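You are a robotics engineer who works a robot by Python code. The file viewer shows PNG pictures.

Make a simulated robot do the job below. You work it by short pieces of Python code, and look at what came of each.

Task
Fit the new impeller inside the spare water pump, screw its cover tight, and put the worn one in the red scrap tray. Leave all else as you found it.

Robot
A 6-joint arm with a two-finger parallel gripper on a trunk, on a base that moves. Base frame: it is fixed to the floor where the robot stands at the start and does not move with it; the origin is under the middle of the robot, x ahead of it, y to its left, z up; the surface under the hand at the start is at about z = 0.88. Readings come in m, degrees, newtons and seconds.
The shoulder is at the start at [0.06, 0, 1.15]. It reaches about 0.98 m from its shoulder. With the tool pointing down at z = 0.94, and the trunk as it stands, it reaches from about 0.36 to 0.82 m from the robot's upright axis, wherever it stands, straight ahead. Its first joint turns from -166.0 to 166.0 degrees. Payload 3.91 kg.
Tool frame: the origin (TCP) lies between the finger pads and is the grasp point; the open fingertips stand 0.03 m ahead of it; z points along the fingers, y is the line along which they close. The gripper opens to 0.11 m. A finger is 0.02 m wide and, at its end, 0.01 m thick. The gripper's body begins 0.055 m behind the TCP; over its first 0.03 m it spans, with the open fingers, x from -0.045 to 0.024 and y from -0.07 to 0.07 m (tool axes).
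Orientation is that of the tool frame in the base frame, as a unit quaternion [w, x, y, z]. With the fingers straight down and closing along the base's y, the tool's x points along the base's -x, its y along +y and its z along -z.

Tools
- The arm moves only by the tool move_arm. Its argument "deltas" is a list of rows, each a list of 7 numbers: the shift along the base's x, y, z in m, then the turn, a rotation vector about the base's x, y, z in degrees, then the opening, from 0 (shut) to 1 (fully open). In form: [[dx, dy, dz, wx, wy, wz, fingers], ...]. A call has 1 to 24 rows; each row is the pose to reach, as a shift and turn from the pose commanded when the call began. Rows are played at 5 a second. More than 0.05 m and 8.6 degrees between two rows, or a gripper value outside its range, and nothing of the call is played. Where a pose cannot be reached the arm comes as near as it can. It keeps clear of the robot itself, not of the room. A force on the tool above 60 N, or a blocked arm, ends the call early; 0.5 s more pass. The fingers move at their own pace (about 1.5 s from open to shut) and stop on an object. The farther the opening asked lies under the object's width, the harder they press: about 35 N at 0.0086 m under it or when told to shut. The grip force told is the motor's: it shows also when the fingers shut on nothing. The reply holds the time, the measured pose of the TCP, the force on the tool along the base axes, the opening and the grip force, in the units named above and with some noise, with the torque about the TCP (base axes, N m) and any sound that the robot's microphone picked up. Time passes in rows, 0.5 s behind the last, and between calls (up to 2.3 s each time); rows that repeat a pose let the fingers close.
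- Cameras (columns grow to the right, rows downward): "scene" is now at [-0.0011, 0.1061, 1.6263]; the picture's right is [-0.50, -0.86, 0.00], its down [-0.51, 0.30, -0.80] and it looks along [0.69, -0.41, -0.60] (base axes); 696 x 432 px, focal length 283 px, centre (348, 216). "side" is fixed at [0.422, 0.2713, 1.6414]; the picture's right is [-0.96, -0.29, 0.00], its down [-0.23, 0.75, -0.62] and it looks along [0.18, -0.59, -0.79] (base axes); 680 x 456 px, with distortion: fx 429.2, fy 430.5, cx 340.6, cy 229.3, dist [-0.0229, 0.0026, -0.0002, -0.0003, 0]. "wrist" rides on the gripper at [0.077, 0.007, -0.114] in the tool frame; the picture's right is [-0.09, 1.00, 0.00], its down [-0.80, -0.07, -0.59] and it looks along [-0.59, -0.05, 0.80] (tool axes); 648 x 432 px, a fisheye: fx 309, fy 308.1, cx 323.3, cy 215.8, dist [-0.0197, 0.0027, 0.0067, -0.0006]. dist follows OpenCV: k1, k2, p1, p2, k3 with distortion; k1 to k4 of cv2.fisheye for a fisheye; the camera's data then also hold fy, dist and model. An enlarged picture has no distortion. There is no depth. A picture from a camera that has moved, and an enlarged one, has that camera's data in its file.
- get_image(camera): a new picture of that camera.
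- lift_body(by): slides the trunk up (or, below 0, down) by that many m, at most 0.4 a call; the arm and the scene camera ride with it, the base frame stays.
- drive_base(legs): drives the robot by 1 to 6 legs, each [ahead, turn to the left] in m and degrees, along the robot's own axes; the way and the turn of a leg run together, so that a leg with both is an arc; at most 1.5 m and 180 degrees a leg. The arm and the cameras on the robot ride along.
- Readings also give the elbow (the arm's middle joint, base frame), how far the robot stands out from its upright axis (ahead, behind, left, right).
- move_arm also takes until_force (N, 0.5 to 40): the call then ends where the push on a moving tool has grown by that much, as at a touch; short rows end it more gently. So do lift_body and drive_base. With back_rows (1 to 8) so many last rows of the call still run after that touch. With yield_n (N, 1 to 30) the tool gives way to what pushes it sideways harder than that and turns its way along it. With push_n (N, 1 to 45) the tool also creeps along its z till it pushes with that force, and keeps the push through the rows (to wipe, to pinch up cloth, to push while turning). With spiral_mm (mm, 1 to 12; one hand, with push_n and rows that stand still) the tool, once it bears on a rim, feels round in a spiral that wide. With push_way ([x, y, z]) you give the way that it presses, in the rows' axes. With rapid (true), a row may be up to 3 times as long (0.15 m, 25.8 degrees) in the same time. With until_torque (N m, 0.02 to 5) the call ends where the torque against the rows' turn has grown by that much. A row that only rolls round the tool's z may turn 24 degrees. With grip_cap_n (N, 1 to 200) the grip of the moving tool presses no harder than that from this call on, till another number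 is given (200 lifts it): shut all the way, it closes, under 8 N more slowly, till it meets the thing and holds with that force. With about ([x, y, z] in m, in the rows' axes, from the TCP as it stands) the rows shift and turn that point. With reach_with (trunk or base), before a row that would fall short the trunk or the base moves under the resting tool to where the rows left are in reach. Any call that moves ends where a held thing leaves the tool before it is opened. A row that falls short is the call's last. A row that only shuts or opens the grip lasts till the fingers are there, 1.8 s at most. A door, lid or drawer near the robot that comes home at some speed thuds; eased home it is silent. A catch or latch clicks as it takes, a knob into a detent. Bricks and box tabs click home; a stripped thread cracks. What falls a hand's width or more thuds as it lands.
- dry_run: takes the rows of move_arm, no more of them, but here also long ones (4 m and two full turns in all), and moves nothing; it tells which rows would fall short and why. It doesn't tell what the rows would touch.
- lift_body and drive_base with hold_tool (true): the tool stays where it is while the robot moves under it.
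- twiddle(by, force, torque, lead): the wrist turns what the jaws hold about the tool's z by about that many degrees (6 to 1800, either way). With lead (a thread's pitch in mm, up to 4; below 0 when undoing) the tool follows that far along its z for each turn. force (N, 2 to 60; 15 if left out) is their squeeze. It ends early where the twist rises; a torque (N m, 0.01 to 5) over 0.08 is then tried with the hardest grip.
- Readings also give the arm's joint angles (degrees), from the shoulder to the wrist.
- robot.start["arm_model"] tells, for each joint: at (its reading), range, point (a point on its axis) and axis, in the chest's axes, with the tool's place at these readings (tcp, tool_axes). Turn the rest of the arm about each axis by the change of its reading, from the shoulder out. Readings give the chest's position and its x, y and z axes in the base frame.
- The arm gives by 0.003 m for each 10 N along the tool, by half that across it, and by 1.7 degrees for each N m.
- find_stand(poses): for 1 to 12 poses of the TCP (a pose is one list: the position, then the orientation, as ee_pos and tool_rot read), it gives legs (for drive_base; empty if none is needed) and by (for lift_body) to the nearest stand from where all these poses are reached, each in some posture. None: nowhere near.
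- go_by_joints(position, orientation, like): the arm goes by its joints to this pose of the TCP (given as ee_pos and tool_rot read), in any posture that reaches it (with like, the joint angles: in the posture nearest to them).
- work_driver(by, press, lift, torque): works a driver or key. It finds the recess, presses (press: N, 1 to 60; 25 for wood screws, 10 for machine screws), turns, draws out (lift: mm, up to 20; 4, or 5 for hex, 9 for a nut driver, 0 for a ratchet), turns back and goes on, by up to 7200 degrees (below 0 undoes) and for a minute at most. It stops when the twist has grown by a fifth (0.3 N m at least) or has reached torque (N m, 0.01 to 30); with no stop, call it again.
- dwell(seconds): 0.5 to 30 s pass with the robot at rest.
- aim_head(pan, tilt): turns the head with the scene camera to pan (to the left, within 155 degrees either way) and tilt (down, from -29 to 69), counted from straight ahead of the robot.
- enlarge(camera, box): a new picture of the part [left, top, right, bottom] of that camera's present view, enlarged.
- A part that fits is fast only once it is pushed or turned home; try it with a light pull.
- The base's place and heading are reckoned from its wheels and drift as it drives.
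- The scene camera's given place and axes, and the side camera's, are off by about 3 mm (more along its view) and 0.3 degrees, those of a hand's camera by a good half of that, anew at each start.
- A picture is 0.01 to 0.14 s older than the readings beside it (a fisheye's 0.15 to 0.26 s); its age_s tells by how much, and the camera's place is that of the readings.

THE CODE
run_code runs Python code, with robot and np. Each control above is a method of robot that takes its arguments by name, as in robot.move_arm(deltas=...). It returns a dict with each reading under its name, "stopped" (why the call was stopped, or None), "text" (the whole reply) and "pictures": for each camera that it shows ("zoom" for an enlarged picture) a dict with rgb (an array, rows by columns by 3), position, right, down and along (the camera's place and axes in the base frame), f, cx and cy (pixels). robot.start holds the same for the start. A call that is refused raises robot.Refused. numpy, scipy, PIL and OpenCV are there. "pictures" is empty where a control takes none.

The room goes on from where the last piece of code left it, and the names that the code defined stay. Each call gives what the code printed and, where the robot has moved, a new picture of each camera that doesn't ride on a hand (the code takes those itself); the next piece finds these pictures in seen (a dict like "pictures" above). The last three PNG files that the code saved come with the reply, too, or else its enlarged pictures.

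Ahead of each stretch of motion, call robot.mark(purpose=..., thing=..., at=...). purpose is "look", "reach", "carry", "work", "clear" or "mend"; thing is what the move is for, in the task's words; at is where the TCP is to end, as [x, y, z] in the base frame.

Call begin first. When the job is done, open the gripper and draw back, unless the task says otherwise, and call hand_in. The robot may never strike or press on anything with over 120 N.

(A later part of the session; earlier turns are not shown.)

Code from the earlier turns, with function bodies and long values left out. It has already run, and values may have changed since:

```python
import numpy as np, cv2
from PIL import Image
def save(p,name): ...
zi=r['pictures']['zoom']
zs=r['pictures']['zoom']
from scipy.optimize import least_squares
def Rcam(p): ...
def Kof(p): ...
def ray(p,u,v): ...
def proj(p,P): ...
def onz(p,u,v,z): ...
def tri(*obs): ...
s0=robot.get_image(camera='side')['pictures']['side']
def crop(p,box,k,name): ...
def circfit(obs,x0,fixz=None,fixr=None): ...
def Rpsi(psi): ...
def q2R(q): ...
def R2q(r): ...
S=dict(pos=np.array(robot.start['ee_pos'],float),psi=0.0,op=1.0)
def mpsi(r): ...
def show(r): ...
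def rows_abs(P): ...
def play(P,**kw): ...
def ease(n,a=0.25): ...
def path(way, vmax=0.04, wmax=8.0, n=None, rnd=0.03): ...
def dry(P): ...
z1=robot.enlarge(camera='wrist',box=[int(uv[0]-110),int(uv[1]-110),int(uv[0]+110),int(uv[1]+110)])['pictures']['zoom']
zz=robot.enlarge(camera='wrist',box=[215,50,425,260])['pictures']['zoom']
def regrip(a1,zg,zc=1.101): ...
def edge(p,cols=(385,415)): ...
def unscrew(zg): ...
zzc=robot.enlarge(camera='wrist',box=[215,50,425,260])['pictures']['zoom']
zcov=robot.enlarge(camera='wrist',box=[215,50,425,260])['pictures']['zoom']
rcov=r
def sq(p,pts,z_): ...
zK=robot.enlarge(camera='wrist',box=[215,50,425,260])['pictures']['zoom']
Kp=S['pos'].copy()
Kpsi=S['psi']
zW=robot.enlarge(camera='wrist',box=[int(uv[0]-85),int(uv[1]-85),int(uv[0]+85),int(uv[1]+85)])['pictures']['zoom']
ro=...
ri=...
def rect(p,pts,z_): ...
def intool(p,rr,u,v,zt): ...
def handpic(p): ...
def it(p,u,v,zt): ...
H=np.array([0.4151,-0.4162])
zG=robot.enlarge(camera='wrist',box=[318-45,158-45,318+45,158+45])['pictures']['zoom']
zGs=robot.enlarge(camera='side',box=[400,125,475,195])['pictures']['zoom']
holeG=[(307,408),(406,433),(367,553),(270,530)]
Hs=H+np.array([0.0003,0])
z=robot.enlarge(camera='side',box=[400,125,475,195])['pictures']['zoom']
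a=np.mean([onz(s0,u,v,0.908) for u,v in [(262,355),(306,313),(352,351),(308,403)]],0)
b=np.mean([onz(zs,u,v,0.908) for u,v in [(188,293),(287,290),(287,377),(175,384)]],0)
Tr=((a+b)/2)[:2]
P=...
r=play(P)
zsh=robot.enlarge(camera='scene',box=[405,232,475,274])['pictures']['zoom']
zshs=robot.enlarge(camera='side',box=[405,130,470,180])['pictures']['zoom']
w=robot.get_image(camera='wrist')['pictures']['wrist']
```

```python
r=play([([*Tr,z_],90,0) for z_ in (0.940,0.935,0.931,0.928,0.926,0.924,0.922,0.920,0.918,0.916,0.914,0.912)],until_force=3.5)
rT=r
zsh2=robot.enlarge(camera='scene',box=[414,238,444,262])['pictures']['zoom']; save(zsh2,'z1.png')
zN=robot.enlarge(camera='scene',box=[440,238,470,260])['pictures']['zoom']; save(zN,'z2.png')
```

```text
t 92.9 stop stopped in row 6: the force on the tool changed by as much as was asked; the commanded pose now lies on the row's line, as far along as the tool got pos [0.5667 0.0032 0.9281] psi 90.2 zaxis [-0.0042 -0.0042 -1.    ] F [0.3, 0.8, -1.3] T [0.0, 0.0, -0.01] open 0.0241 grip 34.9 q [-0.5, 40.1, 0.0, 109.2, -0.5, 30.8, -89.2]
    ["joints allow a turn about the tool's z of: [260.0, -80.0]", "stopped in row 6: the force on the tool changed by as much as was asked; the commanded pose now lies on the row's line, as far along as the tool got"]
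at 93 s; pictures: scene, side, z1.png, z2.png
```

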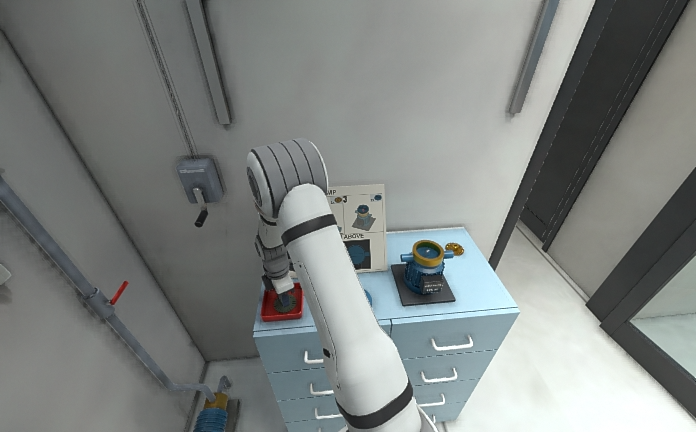

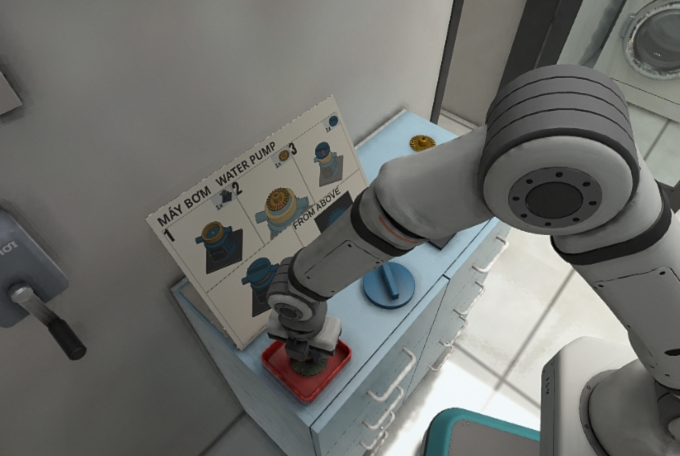

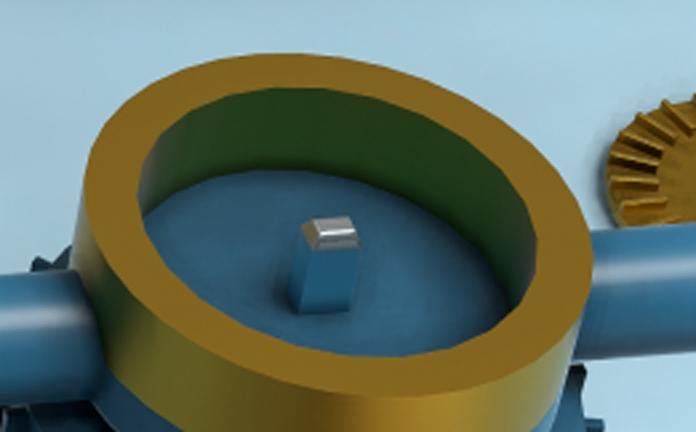

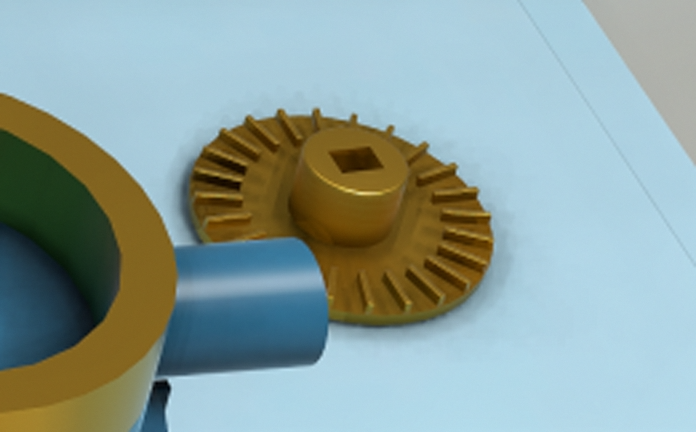

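```python
print('shaft in zG',rect(handpic(zG),[(327,428),(377,441),(349,524),(298,510)],0.023))
print('new scene',rect(zN,[(329,151),(371,146),(384,168),(341,173)],0.906))
Tp=S['pos'].copy(); Tpsi=S['psi']
robot.mark(purpose='clear',thing='worn impeller',at=[Tp[0],Tp[1],0.98])
r=play([(Tp,Tpsi,0.36)])
N=np.array([0.473,-0.636])
robot.mark(purpose='reach',thing='new impeller',at=[*N,0.925])
P=path([([Tp[0],Tp[1],1.0],Tpsi,0.36),([0.50,-0.24,1.11],91,0.36),([0.47,-0.52,1.11],93,0.36),([*N,1.05],94,0.36),([*N,0.968],94,0.36)],rnd=0.05,vmax=0.046);print(len(P))
print(robot.dry_run(deltas=rows_abs(P))['text'])
r=play(P)
w=robot.get_image(camera='wrist')['pictures']['wrist']; save(w,'w.png')
zN1=robot.enlarge(camera='wrist',box=[320-45,148-45,320+45,148+45])['pictures']['zoom']; save(zN1,'z1.png'); rN1=r
```

```text
shaft in zG (array([ 0.0002, -0.0015]), np.float64(22.2), np.float64(22.0), np.float64(3.93), np.float64(7.33))
new scene (array([ 0.4751, -0.6383]), np.float64(69.1), np.float64(64.3), np.float64(7.61), np.float64(10.62))
t 93.6 stop None pos [0.5662 0.0027 0.9266] psi 90.2 zaxis [-0.0028 -0.0028 -1.    ] F [0.7, 0.7, -0.2] T [0.03, -0.02, -0.03] open 0.04 grip 0.1 q [-0.4, 40.1, 0.0, 109.4, -0.5, 30.7, -89.2]
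    ['mean force: [0.04, 0.35, -0.22]', "joints allow a turn about the tool's z of: [260.0, -80.0]"]
21
every row is in reach
t 98.4 stop None pos [ 0.4714 -0.6355  0.9679] psi 94.1 zaxis [-0.0026 -0.0058 -1.    ] F [-0.7, -0.5, -0.2] T [0.0, -0.01, 0.01] open 0.04 grip 0.1 q [56.9, 71.7, 0.0, 34.5, -0.3, 73.7, -151.0]
    ["joints allow a turn about the tool's z of: [320.0, -20.0]"]
at 98 s; pictures: scene, side, w.png, z1.png
```

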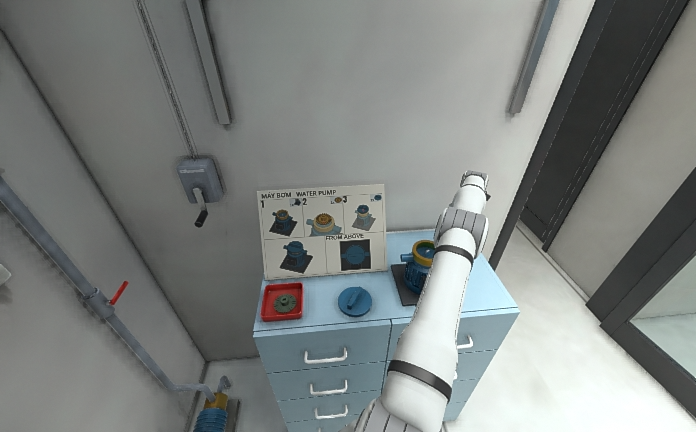

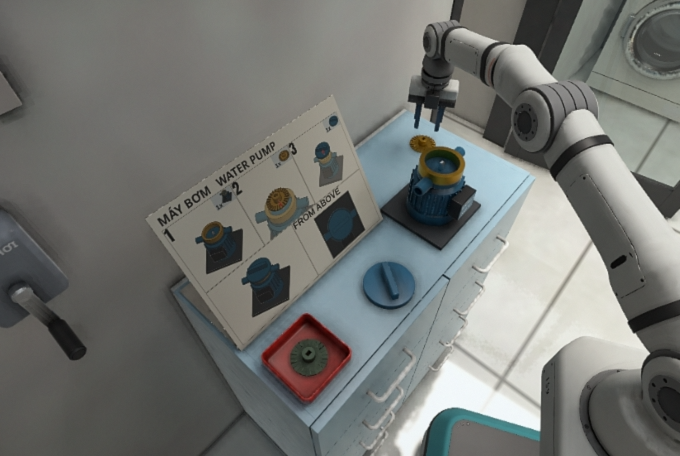

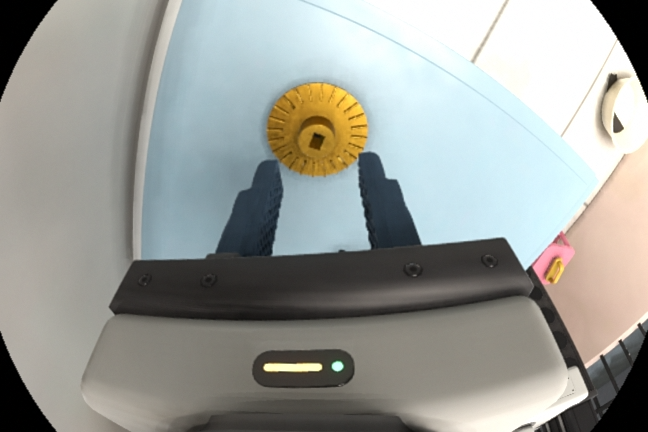

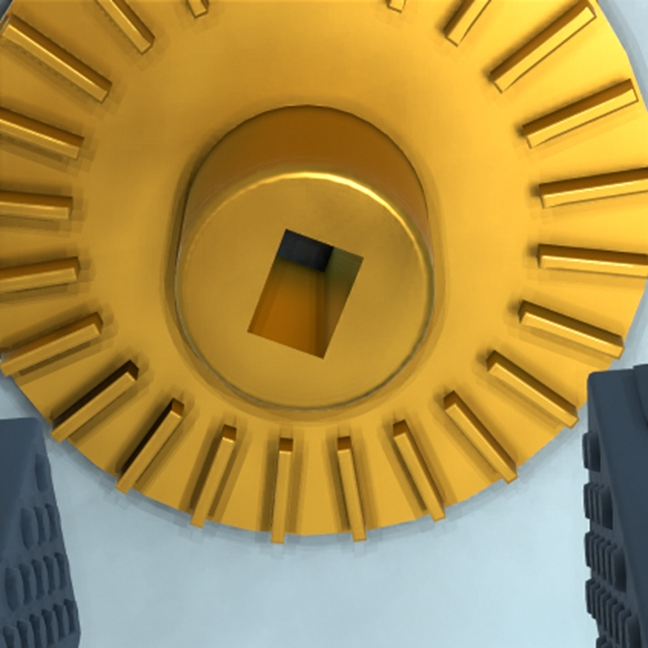

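```python
hN=[(286,228),(364,257),(323,359),(247,331)]
for zt in (0.056,0.059,0.062,0.065): print(zt,rect(handpic(zN1),hN,zt))
zside=robot.enlarge(camera='side',box=[400,110,475,185])['pictures']['zoom']; save(zside,'z2.png')
print(tri((zN1,305,293.7),(zN,356,159.5),(zi,324.5,187)))
print(tri((zN1,305,293.7),(z1,620,547)))
print(S)
```

```text
0.056 (array([ 0.0066, -0.0028]), np.float64(26.0), np.float64(26.4), np.float64(7.14), np.float64(10.02))
0.059 (array([ 0.0053, -0.003 ]), np.float64(26.0), np.float64(26.4), np.float64(7.26), np.float64(10.19))
0.062 (array([ 0.0041, -0.0031]), np.float64(26.0), np.float64(26.4), np.float64(7.39), np.float64(10.37))
0.065 (array([ 0.0029, -0.0033]), np.float64(26.0), np.float64(26.4), np.float64(7.51), np.float64(10.55))
(array([ 0.4741, -0.6386,  0.9045]), [0.0032, 0.0017, 0.0046])
(array([ 0.4744, -0.6372,  0.8997]), [0.003, 0.003])
{'pos': array([ 0.473, -0.636,  0.968]), 'psi': np.float64(94.0), 'op': np.float64(0.36)}
at 98 s; pictures: z2.png
```

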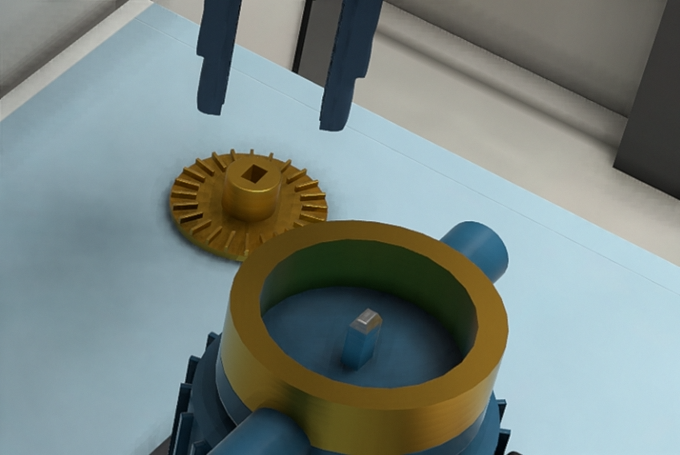

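```python
N=np.array([0.4748,-0.6386])
P=[([*N,z_],94,o) for z_,o in ((0.961,0.33),(0.949,0.31),(0.937,0.3),(0.929,0.3),(0.9252,0.3))]+[([*N,0.9252],94,0)]
r=play(P); rN2=r
zN2=robot.enlarge(camera='wrist',box=[318-45,158-45,318+45,158+45])['pictures']['zoom']; save(zN2,'z1.png')
z=robot.enlarge(camera='side',box=[400,110,475,185])['pictures']['zoom']; save(z,'z2.png')
```

```text
t 100.3 stop None pos [ 0.4749 -0.639   0.923 ] psi 94.1 zaxis [-0.0041 -0.0044 -1.    ] F [0.2, 0.6, -0.1] T [-0.02, 0.07, -0.01] open 0.0239 grip 34.5 q [56.9, 76.3, 0.0, 31.6, -0.4, 72.0, -150.9]
    ["joints allow a turn about the tool's z of: [320.0, -20.0]"]
at 100 s; pictures: scene, side, z1.png, z2.png
```

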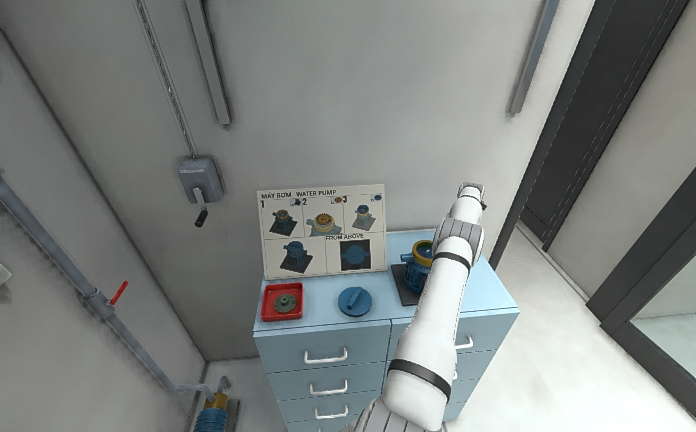

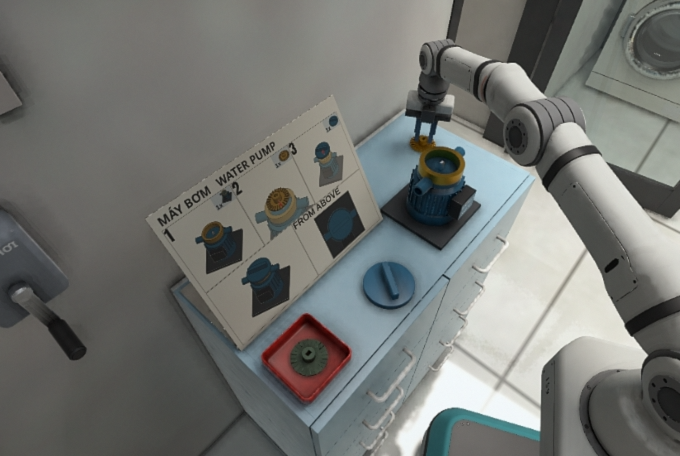

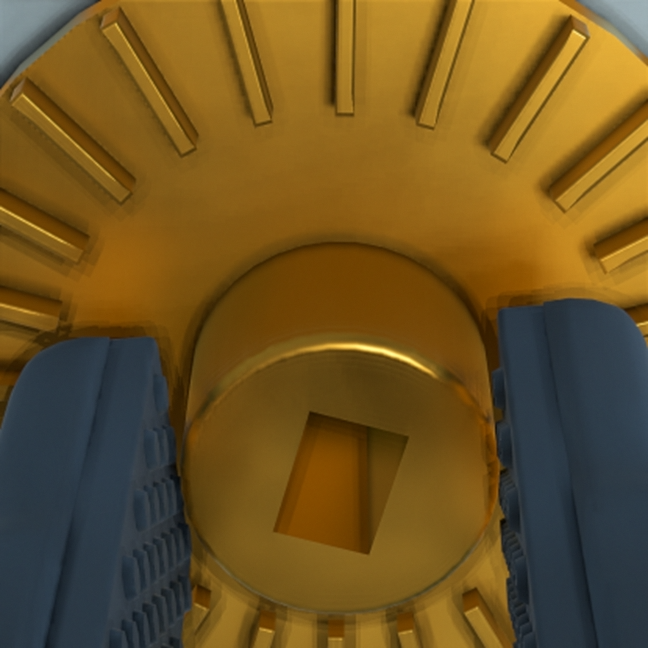

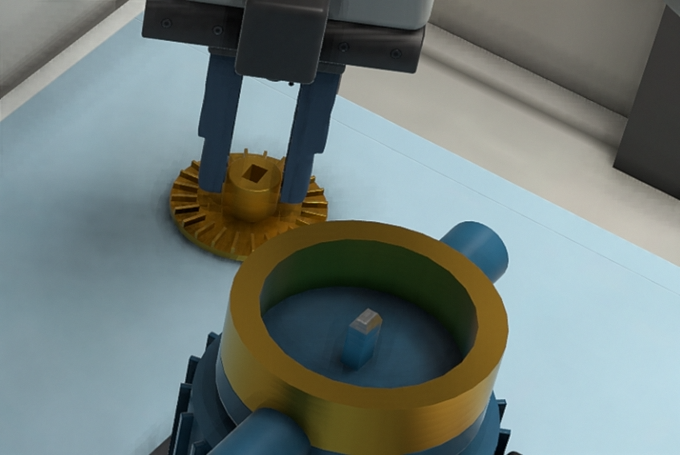

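```python
print(rect(handpic(zN2),[(310,411),(409,437),(370,555),(273,531)],0.019))
print('shaft scene',rect(zsh2,[(313,218),(349,215),(356,230),(320,234)],1.032))
robot.mark(purpose='carry',thing='new impeller',at=[*Hs,1.053])
Hn=np.array([0.4156,-0.4166]); psn=86.4
P=path([([0.470,-0.628,1.03],93,0),([0.452,-0.565,1.115],91,0),([Hn[0]+0.002,Hn[1]-0.008,1.118],psn,0),([*Hn,1.086],psn,0)],rnd=0.04,vmax=0.033);print(len(P))
print(robot.dry_run(deltas=rows_abs(P))['text'])
print(np.array([p[0] for p in P]))
r=play(P); rI=r
zI=robot.enlarge(camera='wrist',box=[320-90,152-90,320+90,152+90])['pictures']['zoom']; save(zI,'z1.png')
zI2=robot.enlarge(camera='wrist',box=[318-45,158-45,318+45,158+45])['pictures']['zoom']; save(zI2,'w.png')
zIs=robot.enlarge(camera='side',box=[400,125,475,195])['pictures']['zoom']; save(zIs,'z2.png')
```

```text
(array([ 0.0017, -0.0011]), np.float64(20.9), np.float64(21.3), np.float64(7.39), np.float64(10.25))
shaft scene (array([ 0.4176, -0.4193]), np.float64(67.5), np.float64(64.6), np.float64(4.24), np.float64(7.09))
14
every row is in reach
[[ 0.4744 -0.6376  0.9348]
 [ 0.4735 -0.6357  0.9536]
 [ 0.4722 -0.6329  0.9818]
 [ 0.4702 -0.6276  1.0141]
 [ 0.4665 -0.6156  1.0443]
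 [ 0.4613 -0.5975  1.0711]
 [ 0.4555 -0.577   1.096 ]
 [ 0.4483 -0.5496  1.112 ]
 [ 0.4405 -0.5181  1.116 ]
 [ 0.4327 -0.4863  1.1167]
 [ 0.4249 -0.4544  1.1171]
 [ 0.4184 -0.4278  1.1112]
 [ 0.4162 -0.4189  1.0953]
 [ 0.4156 -0.4166  1.086 ]]
t 103.5 stop None pos [ 0.4142 -0.4157  1.0867] psi 86.3 zaxis [-0.0072 -0.004  -1.    ] F [0.2, -0.3, -1.6] T [0.0, -0.01, -0.03] open 0.0241 grip 35.7 q [49.4, 29.0, 0.0, 97.5, -0.5, 53.5, -135.6]
    ["joints allow a turn about the tool's z of: [300.0, -30.0]"]
at 103 s; pictures: scene, side, z1.png, w.png, z2.png
```

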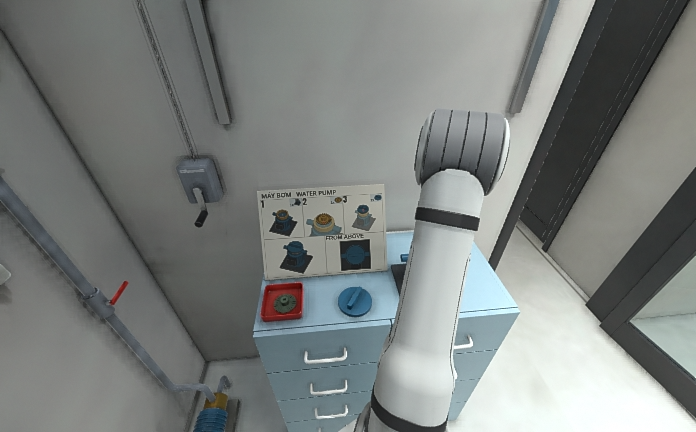

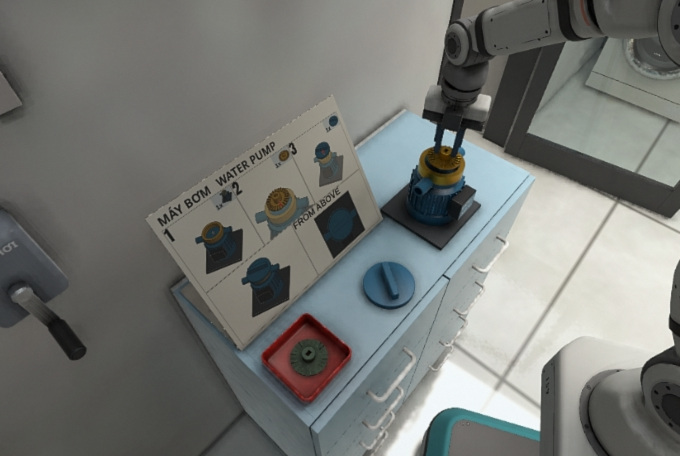

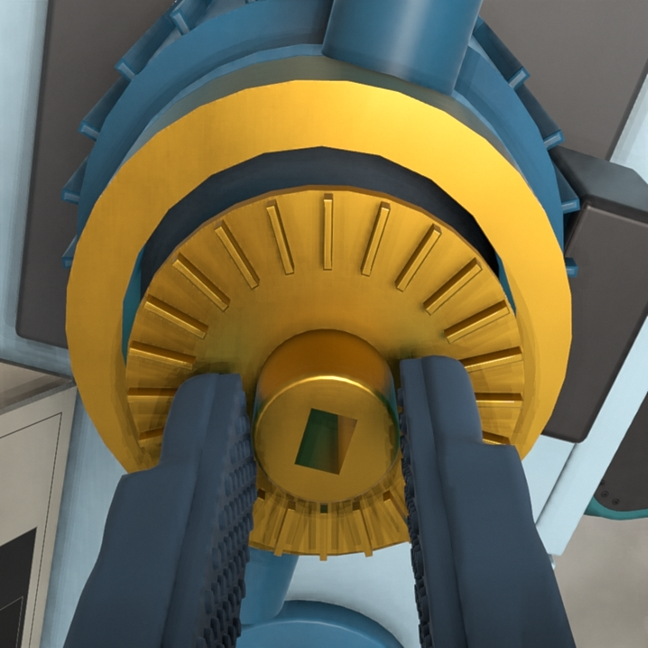

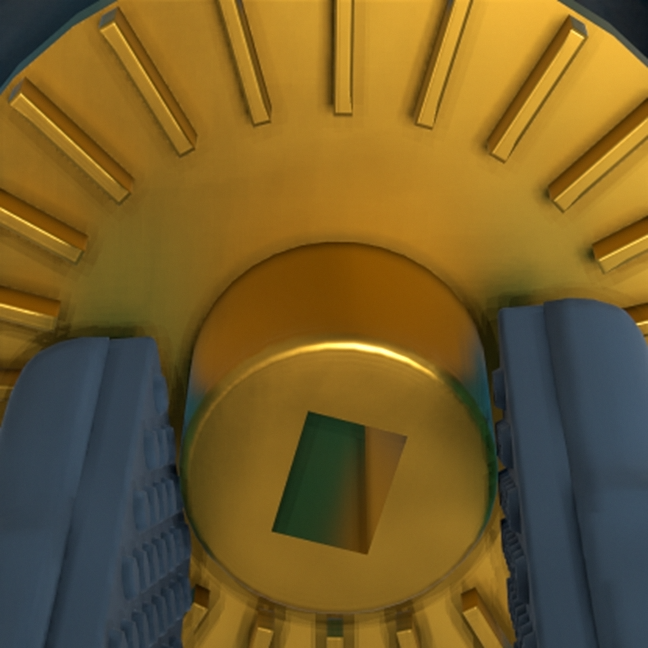

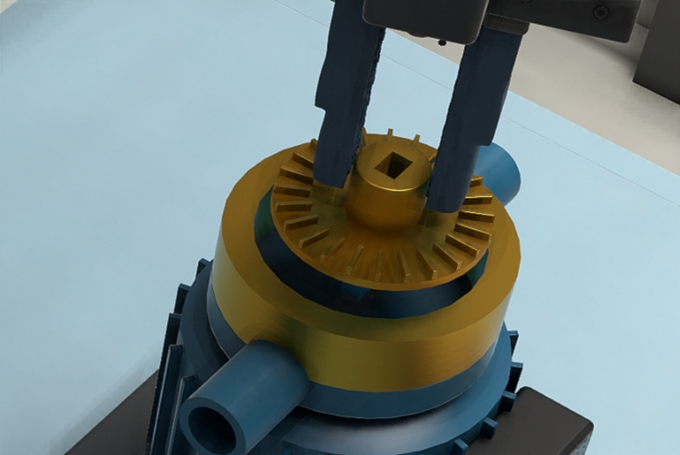

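```python
roI=[(67,315),(79,245),(107,185),(165,126),(235,92),(310,80),(390,87),(460,119),(520,175),(556,240),(571,310),(566,385),(545,430),(78,385),(100,435)]
riI=[(137,262),(165,212),(212,175),(265,153),(322,147),(380,156),(432,180),(472,215),(497,258)]
for zt in (0.049,0.051,0.053): print(zt,circfit([(handpic(zI),roI)],[0,0,0.03,0.05],fixz=zt),circfit([(handpic(zI),riI)],[0,0,0.03,0.05],fixz=zt)[0])
print('ref',circfit([(handpic(zW),ro)],[0,0,0.03,0.05],fixz=0.059),circfit([(handpic(zW),ri)],[0,0,0.03,0.05],fixz=0.059)[0])
print(rect(handpic(zI2),[(308,411),(407,436),(368,555),(272,531)],0.019))
# heading of the pump from its pipe and plate edge, in both pictures
for p,pts,zt,ps_ in ((zW,[(17,10),(0,330)],0.205,90.2),(zI,[(48,5),(16,330)],0.197,86.3)):
    A=np.array([it(p,u,v,zt) for u,v in pts]); d=A[0]-A[1]; print(ps_-np.degrees(np.arctan2(d[1],d[0])))
```

```text
0.049 (array([ 0.0029, -0.0023,  0.022 ,  0.0449]), np.float64(0.00043874066284940033), np.float64(0.00022340850271349152)) [ 0.0035 -0.0025  0.03    0.0348]
0.051 (array([ 0.002 , -0.0025,  0.0369,  0.0455]), np.float64(0.00044412445988398913), np.float64(0.00022614971133383415)) [ 0.0026 -0.0026  0.03    0.0352]
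0.053 (array([ 0.0011, -0.0026,  0.0264,  0.046 ]), np.float64(0.0004495134832393499), np.float64(0.0002288909199755442)) [ 0.0017 -0.0027  0.03    0.0356]
ref (array([-0.0007, -0.0007,  0.03  ,  0.0464]), np.float64(0.0004815164156820456), np.float64(0.00026209764545871434)) [-0.0009 -0.0008  0.03    0.0363]
(array([ 0.0017, -0.0012]), np.float64(20.7), np.float64(21.1), np.float64(7.34), np.float64(10.28))
72.54804828355839
65.25393172119577
at 103 s; pictures: none, as the robot has not moved
```

```python
rr=robot.enlarge(camera='wrist',box=[320-90,152-90,320+90,152+90]); zI=rr['pictures']['zoom']; save(zI,'z1.png')
print(rr['text'], zI['position'])
from scipy.ndimage import map_coordinates
def yellow(p):
    im=np.asarray(p['rgb']).astype(float); return im[...,0]-im[...,2]
def ringfit(p,zt,c0,r0,angs,sign,span=0.0025):
    hp=handpic(p); Y=yellow(p); pts=[]
    for a in np.radians(angs):
        rs=np.linspace(r0-span,r0+span,101); P=np.c_[c0[0]+rs*np.cos(a),c0[1]+rs*np.sin(a),np.full(101,zt)]
        uv=proj(hp,P)
        if uv.min()<1 or uv.max()>646: continue
        v=map_coordinates(Y,[uv[:,1],uv[:,0]],order=1); g=np.convolve(np.gradient(v),np.ones(5)/5,'same')*sign
        i=np.argmax(g[4:-4])+4
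        if g[i]>4: pts.append(P[i,:2])
    pts=np.array(pts)
    s=least_squares(lambda x:np.hypot(*(pts-x[:2]).T)-x[2],[*c0,r0],loss='soft_l1',f_scale=0.0003)
    return s.x,len(pts),s.fun.std()
angs=np.arange(-110,111,1.5)
print('ref',ringfit(zW,0.059,(-0.0007,-0.0007),0.0464,angs,-1))
for zt in (0.049,0.051,0.053): print(zt,ringfit(zI,zt,(0.0015,-0.002),0.046,angs,-1))
```

```text
3.17 times; it has an f, cx and cy of its own [ 0.4046 -0.4923  1.2024]
ref (array([-0.0008, -0.0009,  0.0461]), 147, np.float64(6.545324942008922e-05))
0.049 (array([ 0.0029, -0.0026,  0.0449]), 148, np.float64(6.93807085248778e-05))
0.051 (array([ 0.002 , -0.0027,  0.0454]), 148, np.float64(7.107382776757763e-05))
0.053 (array([ 0.0011, -0.0028,  0.046 ]), 148, np.float64(7.066928830215496e-05))
at 103 s; pictures: z1.png
```

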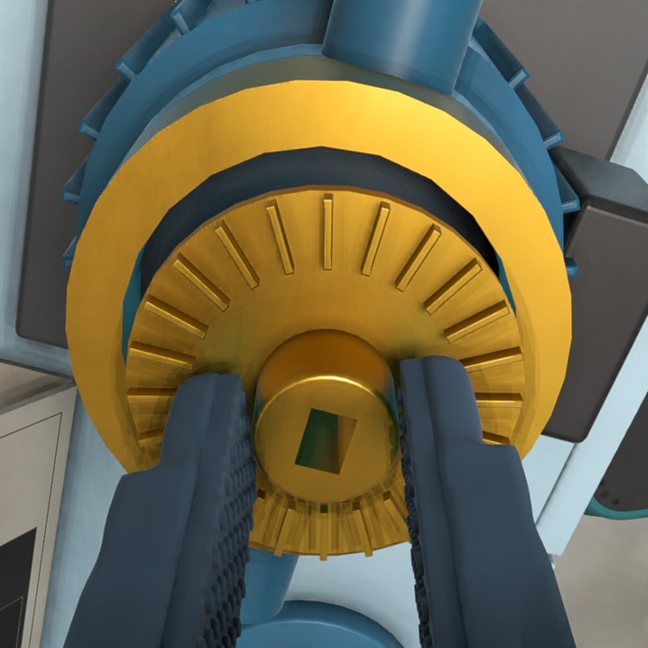

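```python
Hn=np.array([0.4171,-0.4166])
r=play([([0.4165,-0.4166,1.083],psn,0),([*Hn,1.0795],psn,0),([*Hn,1.0782],psn,0),([*Hn,1.078],psn,0)],until_force=4); rI=r
zI=robot.enlarge(camera='wrist',box=[320-95,152-95,320+95,152+95])['pictures']['zoom']; save(zI,'z1.png'); print(zI['position'],zI['age_s'])
for zt in (0.041,0.043,0.045): print(zt,ringfit(zI,zt,(0.0015,-0.0015),0.046,angs,-1))
zIs=robot.enlarge(camera='side',box=[400,125,475,195])['pictures']['zoom']; save(zIs,'z2.png')
```

```text
t 104.4 stop None pos [ 0.4158 -0.4165  1.0787] psi 86.3 zaxis [-0.0072 -0.004  -1.    ] F [-0.5, -1.0, -1.3] T [0.01, -0.01, 0.01] open 0.0241 grip 35.2 q [49.4, 29.8, 0.0, 97.5, -0.5, 52.7, -135.5]
    ["joints allow a turn about the tool's z of: [300.0, -30.0]"]
[ 0.4074 -0.4924  1.1926] 0.199
0.041 (array([ 0.0024, -0.0014,  0.0453]), 148, np.float64(6.862892631175288e-05))
0.043 (array([ 0.0015, -0.0015,  0.0459]), 148, np.float64(7.059947327667738e-05))
0.045 (array([ 0.0005, -0.0016,  0.0465]), 148, np.float64(7.192796807099873e-05))
at 104 s; pictures: scene, side, z1.png, z2.png
```

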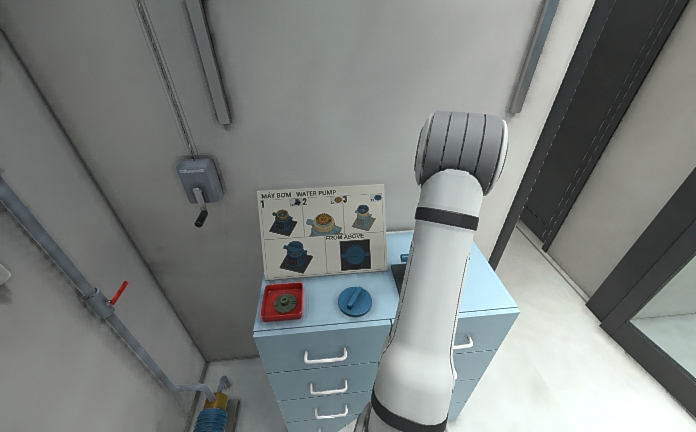

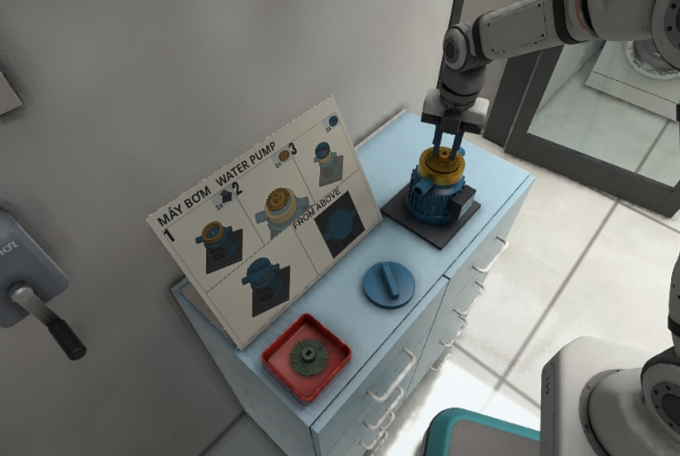

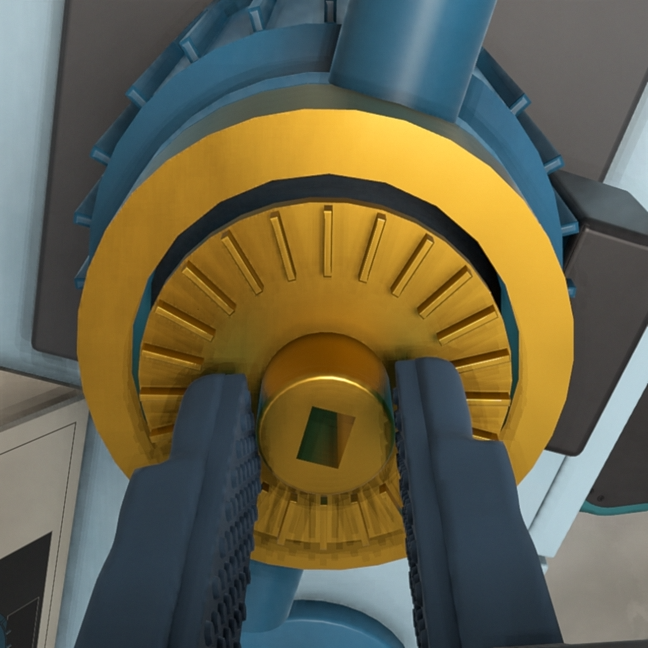

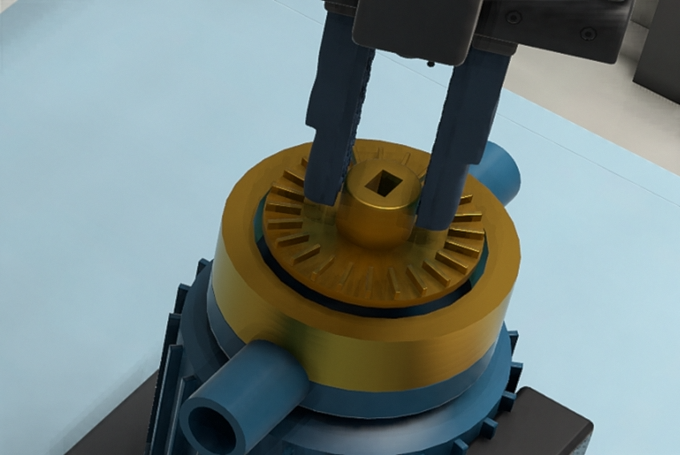

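```python
robot.mark(purpose='work',thing='new impeller',at=[*Hn,1.053])
Hn=Hn+np.array([0.0002,0.0002])
r=play([([*Hn,z_],psn,0) for z_ in (1.076,1.0735,1.071,1.0685,1.066,1.063,1.060,1.0575,1.055,1.053,1.0515,1.050,1.049,1.048,1.047)],until_force=8)
zI2=robot.enlarge(camera='wrist',box=[318-45,158-45,318+45,158+45])['pictures']['zoom']; save(zI2,'w.png')
zIs=robot.enlarge(camera='side',box=[400,125,475,195])['pictures']['zoom']; save(zIs,'z2.png')
```

```text
t 107.5 stop stopped in row 13: the force on the tool changed by as much as was asked; the commanded pose now lies on the row's line, as far along as the tool got pos [ 0.4173 -0.4178  1.0551] psi 86.4 zaxis [-0.0072 -0.004  -1.    ] F [-0.7, 0.2, 0.0] T [-0.02, 0.01, -0.06] open 0.0241 grip 35.0 q [49.3, 31.7, 0.0, 98.6, -0.6, 49.7, -135.3]
    ["joints allow a turn about the tool's z of: [300.0, -30.0]", "stopped in row 13: the force on the tool changed by as much as was asked; the commanded pose now lies on the row's line, as far along as the tool got"]
at 108 s; pictures: scene, side, w.png, z2.png
```

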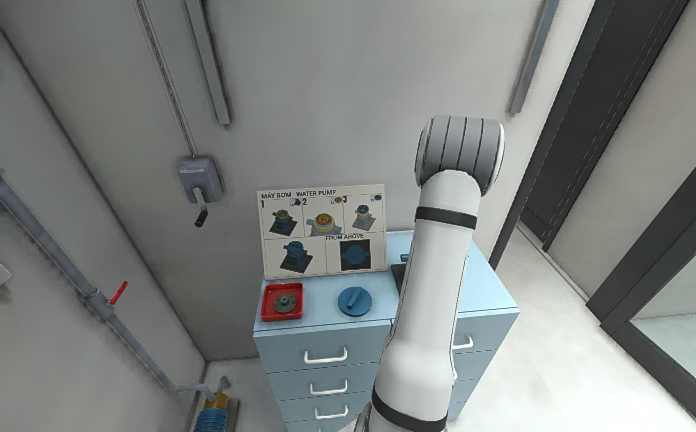

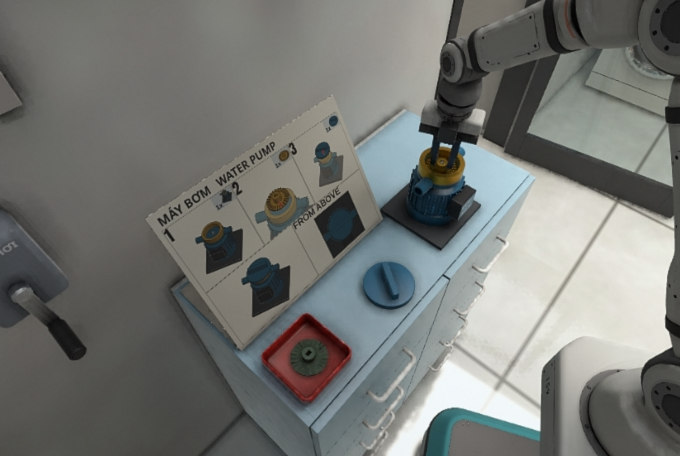

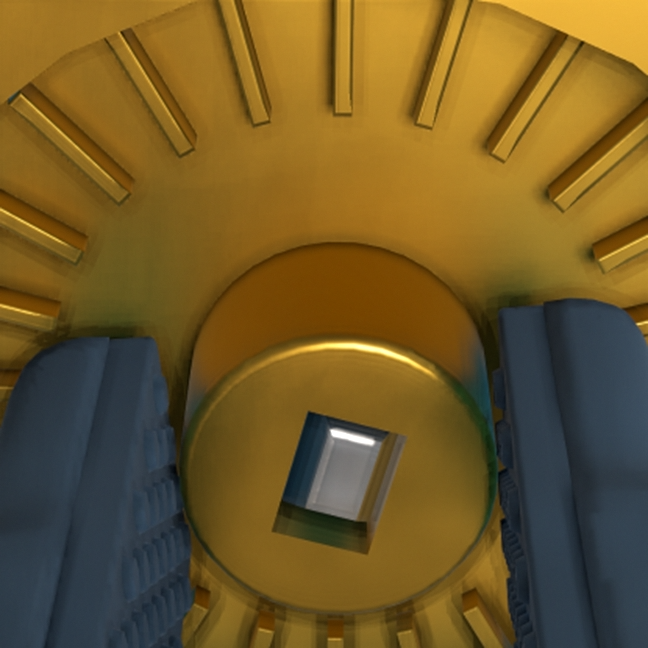

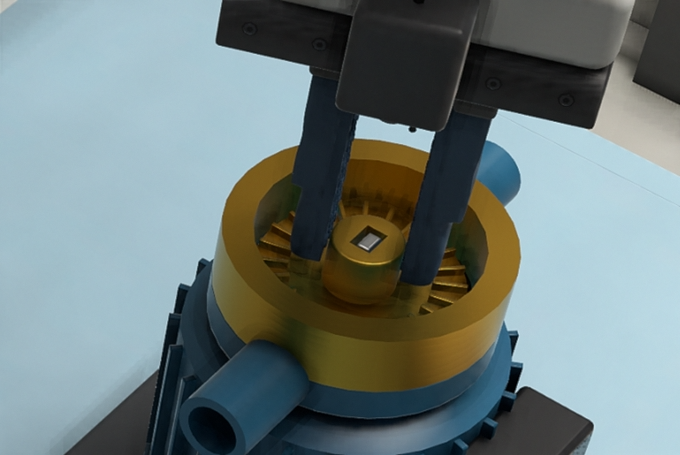

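```python
Ip=S['pos'].copy(); Ipsi=S['psi']
robot.mark(purpose='clear',thing='new impeller',at=[Ip[0],Ip[1],1.10])
r=play([(Ip,Ipsi,0.3)])
r=play([(Ip+np.array([0,0,d]),Ipsi,0.3) for d in (0.005,0.015,0.03)]) if False else r
robot.mark(purpose='reach',thing='pump cover',at=[Kp[0],Kp[1],0.928])
P=path([([Ip[0],Ip[1],1.125],Ipsi,0.3),([0.448,-0.26,1.12],108,0.36),([Kp[0],Kp[1],1.05],Kpsi,0.36),([Kp[0],Kp[1],0.962],Kpsi,0.36)],rnd=0.035,vmax=0.038);print(len(P))
print(np.array([[*p[0],p[1]] for p in P]))
r=play(P); rC=r
zC1=robot.enlarge(camera='wrist',box=[215,40,425,250])['pictures']['zoom']; save(zC1,'w.png')
zsc2=robot.enlarge(camera='scene',box=[400,228,480,278])['pictures']['zoom']; save(zsc2,'z1.png')
```

```text
t 108.2 stop None pos [ 0.4171 -0.4183  1.0539] psi 86.4 zaxis [-0.0072 -0.004  -1.    ] F [0.1, -0.7, 0.9] T [0.01, 0.01, 0.02] open 0.0329 grip 0.0 q [49.2, 31.8, 0.0, 98.5, -0.6, 49.8, -135.1]
    ['mean force: [-0.71, -0.49, 0.37]', "joints allow a turn about the tool's z of: [300.0, -30.0]"]
13
[[  0.4173  -0.4178   1.0665  86.4345]
 [  0.4173  -0.4178   1.0895  86.4345]
 [  0.4198  -0.4049   1.1193  88.2025]
 [  0.4268  -0.3688   1.1234  93.1337]
 [  0.434   -0.3319   1.1223  98.1707]
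 [  0.4412  -0.2951   1.1211 103.2077]
 [  0.4484  -0.2594   1.1129 108.428 ]
 [  0.4548  -0.2299   1.0909 113.4843]
 [  0.4606  -0.2039   1.0644 118.218 ]
 [  0.464   -0.1891   1.0305 120.9294]
 [  0.4643  -0.1877   0.9964 121.1784]
 [  0.4643  -0.1877   0.9734 121.1784]
 [  0.4643  -0.1877   0.962  121.1784]]
t 111.2 stop None pos [ 0.4644 -0.1857  0.9604] psi 120.9 zaxis [-0.002  -0.0035 -1.    ] F [-0.2, -0.1, 0.4] T [0.0, 0.01, -0.01] open 0.0392 grip 0.0 q [24.6, 30.9, 0.0, 121.1, -0.6, 28.1, -144.9]
    ["joints allow a turn about the tool's z of: [310.0, -20.0]"]
at 111 s; pictures: scene, side, w.png, z1.png
```

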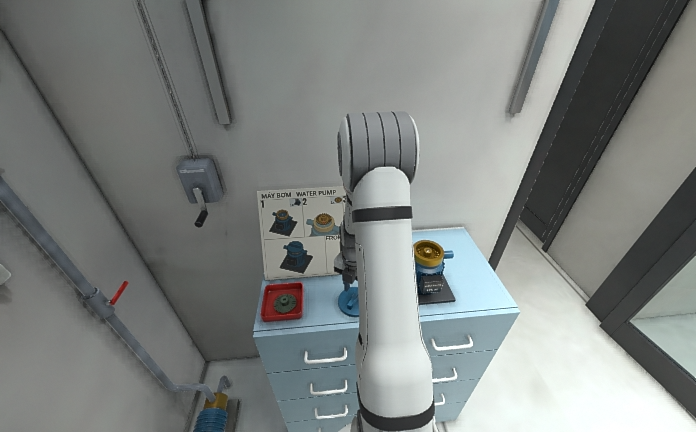

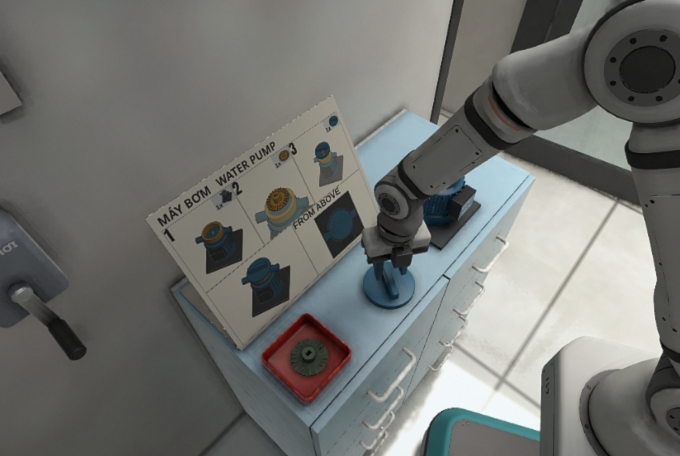

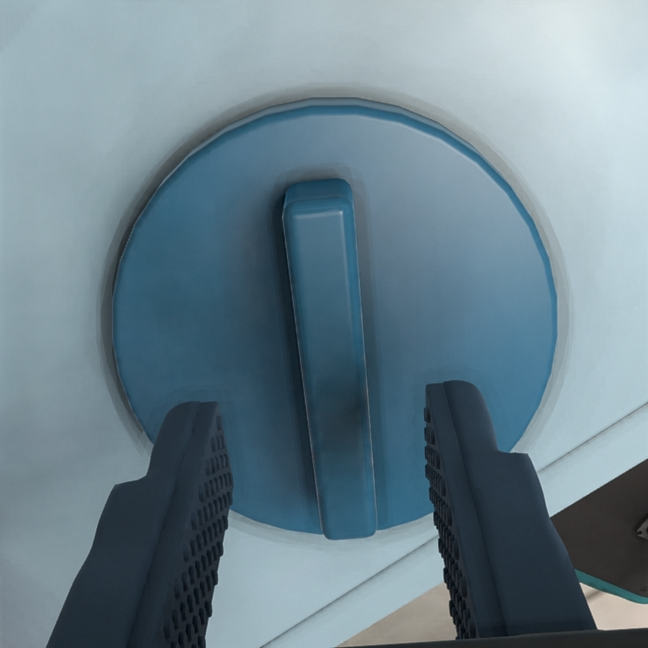

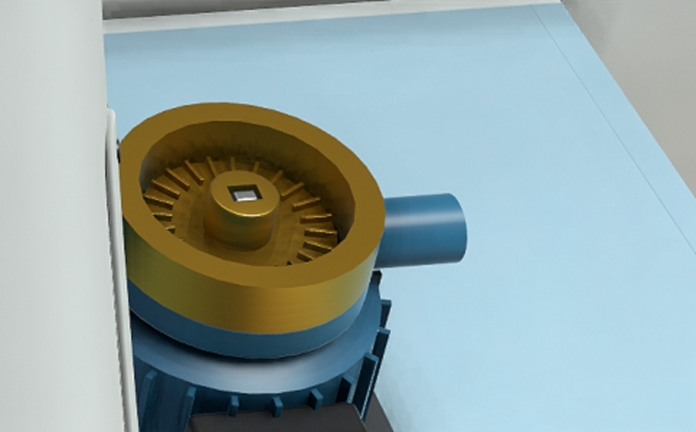

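```python
def covfit(p,zt,c0=(0,-0.001),angs=np.r_[np.arange(-112,-62,1.0),np.arange(62,112,1.0)]):
    hp=handpic(p); im=np.asarray(p['rgb']).astype(float); pts=[]
    for a in np.radians(angs):
        rs=np.linspace(0.047,0.055,121); P=np.c_[c0[0]+rs*np.cos(a),c0[1]+rs*np.sin(a),np.full(121,zt)]
        uv=proj(hp,P)
        if uv.min()<1 or uv.max()>646: continue
        v=np.array([map_coordinates(im[...,k],[uv[:,1],uv[:,0]],order=1) for k in range(3)])
        g=np.convolve(np.linalg.norm(np.gradient(v,axis=1),axis=0),np.ones(5)/5,'same'); i=np.argmax(g[4:-4])+4
        pts.append(P[i,:2])
    pts=np.array(pts)
    s=least_squares(lambda x:np.hypot(*(pts-x[:2]).T)-x[2],[*c0,0.051],loss='cauchy',f_scale=0.0002)
    return s.x,round(float(np.median(np.abs(s.fun))),5)
for nm,p,zt in (('first',zz,0.0335),('s6',zzc,0.035),('last',zcov,0.0325),('onK',zK,0.0325),('now',zC1,0.066),('now',zC1,0.069)):
    print(nm,covfit(p,zt))
print(circfit([(handpic(zC1),[(113,330),(122,255),(155,200),(200,152),(260,120),(330,108),(400,119),(465,152),(515,205),(548,270),(557,335),(545,400),(520,440),(400,528),(290,528),(240,514),(130,405)])],[0,0,0.03,0.05],fixz=0.067))
Image.fromarray(np.hstack([np.asarray(zzc['rgb']),np.asarray(zcov['rgb'])])).save('z1.png')
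```

```text
first (array([ 0.0004, -0.0014,  0.0513]), 5e-05)
s6 (array([ 0.0022, -0.0011,  0.0515]), 6e-05)
last (array([ 0.0007, -0.0014,  0.0516]), 5e-05)
onK (array([ 0.001 , -0.0015,  0.0516]), 7e-05)
now (array([0.002 , 0.0003, 0.0521]), 9e-05)
now (array([ 0.0008, -0.0005,  0.0536]), 0.00013)
(array([0.0008, 0.0004, 0.03  , 0.0522]), np.float64(0.0009717997011288865), np.float64(0.00046396115280691733))
at 111 s; pictures: z1.png
```

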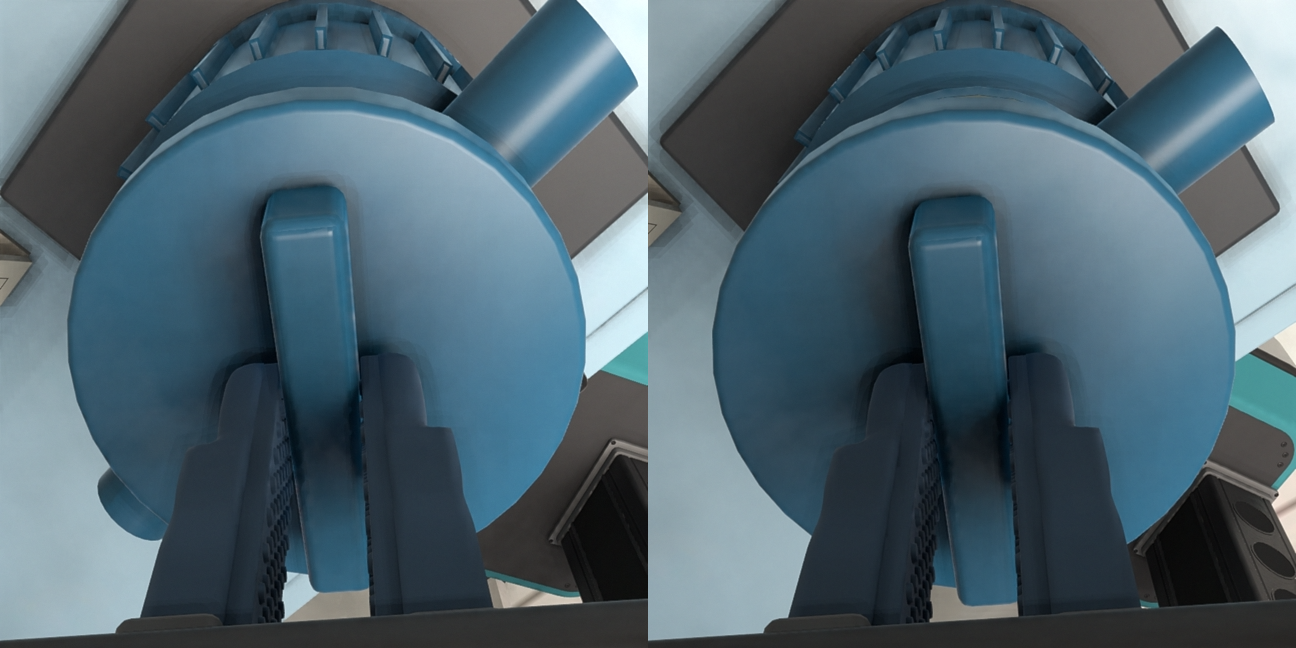

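```python
K2=np.array([0.4633,-0.1891])
P=[([*K2,z_],Kpsi,o) for z_,o in ((0.955,0.33),(0.944,0.3),(0.934,0.27),(0.9292,0.25))]+[([*K2,0.929],Kpsi,0)]
r=play(P)
zC2=robot.enlarge(camera='wrist',box=[215,50,425,260])['pictures']['zoom']; save(zC2,'w.png')
for zt in (0.031,0.033): print(zt,covfit(zC2,zt))
```

```text
t 113.0 stop None pos [ 0.4622 -0.1887  0.9263] psi 120.9 zaxis [-0.002  -0.0035 -1.    ] F [-0.4, 0.6, 0.2] T [0.1, -0.2, 0.03] open 0.0136 grip 34.8 q [24.9, 35.1, 0.0, 121.2, -0.6, 23.8, -145.2]
    ["joints allow a turn about the tool's z of: [320.0, -20.0]"]
0.031 (array([ 0.0022, -0.0015,  0.0513]), 7e-05)
0.033 (array([ 0.0011, -0.0016,  0.052 ]), 7e-05)
at 113 s; pictures: scene, side, w.png
```

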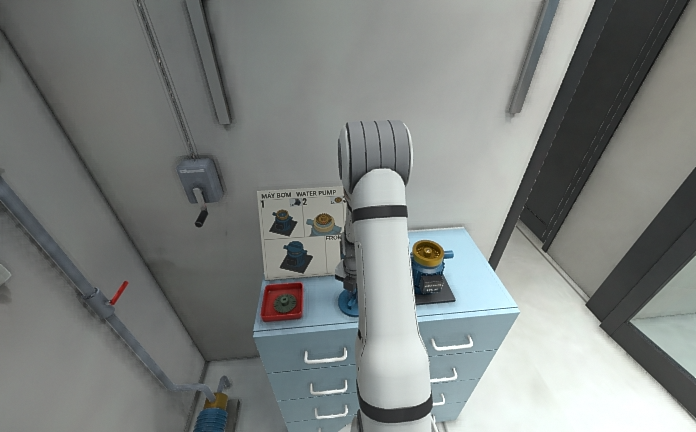

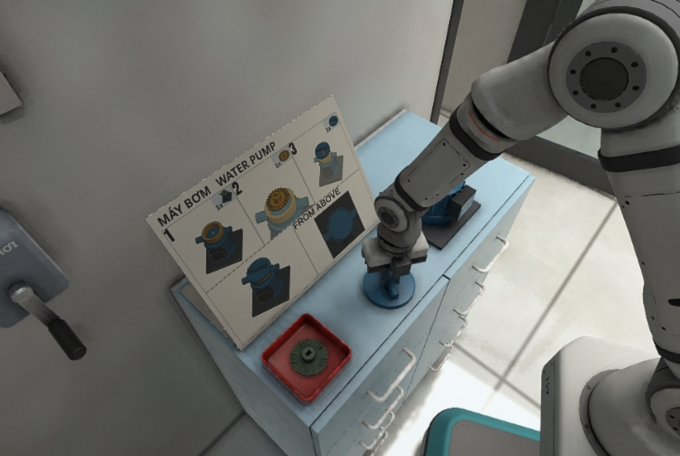

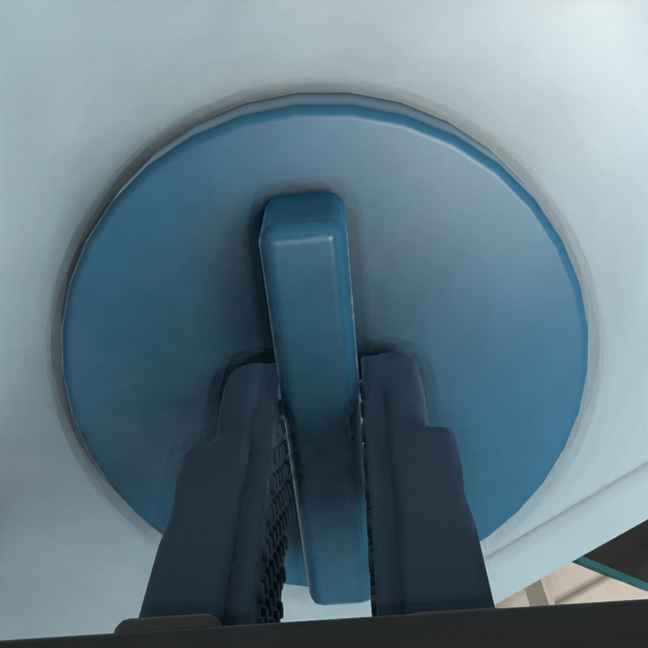

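```python
C2=np.array([0.4170,-0.4183])
robot.mark(purpose='carry',thing='pump cover',at=[*C2,1.077])
ps=121.0
P=path([([*K2,1.05],ps,0),([0.448,-0.26,1.128],ps,0),([C2[0]+0.002,C2[1]+0.008,1.132],ps,0),([*C2,1.105],ps,0)],rnd=0.035,vmax=0.034)+[([*C2,1.1035],ps,0)];print(len(P))
r=play(P); rC3=r
zC3=robot.enlarge(camera='wrist',box=[215,50,425,260])['pictures']['zoom']
print(zC3['position'],zcov['position'],rcov['ee_pos'])
Image.fromarray(np.hstack([np.asarray(zC3['rgb']),np.asarray(zcov['rgb'])])).save('z1.png')
zC3s=robot.enlarge(camera='side',box=[390,125,480,205])['pictures']['zoom']; save(zC3s,'z2.png')
```

```text
15
t 116.5 stop None pos [ 0.4169 -0.4172  1.1027] psi 120.8 zaxis [ 0.0032 -0.0064 -1.    ] F [0.2, 0.2, -3.0] T [0.02, -0.01, 0.02] open 0.0135 grip 34.6 q [49.4, 28.0, 0.0, 96.5, 0.0, 55.3, -170.3]
    ["joints allow a turn about the tool's z of: [340.0, 0.0]"]
[ 0.4512 -0.4858  1.2185] [ 0.4526 -0.4865  1.2189] [0.4161, -0.4183, 1.1028]
at 116 s; pictures: scene, side, z1.png, z2.png
```

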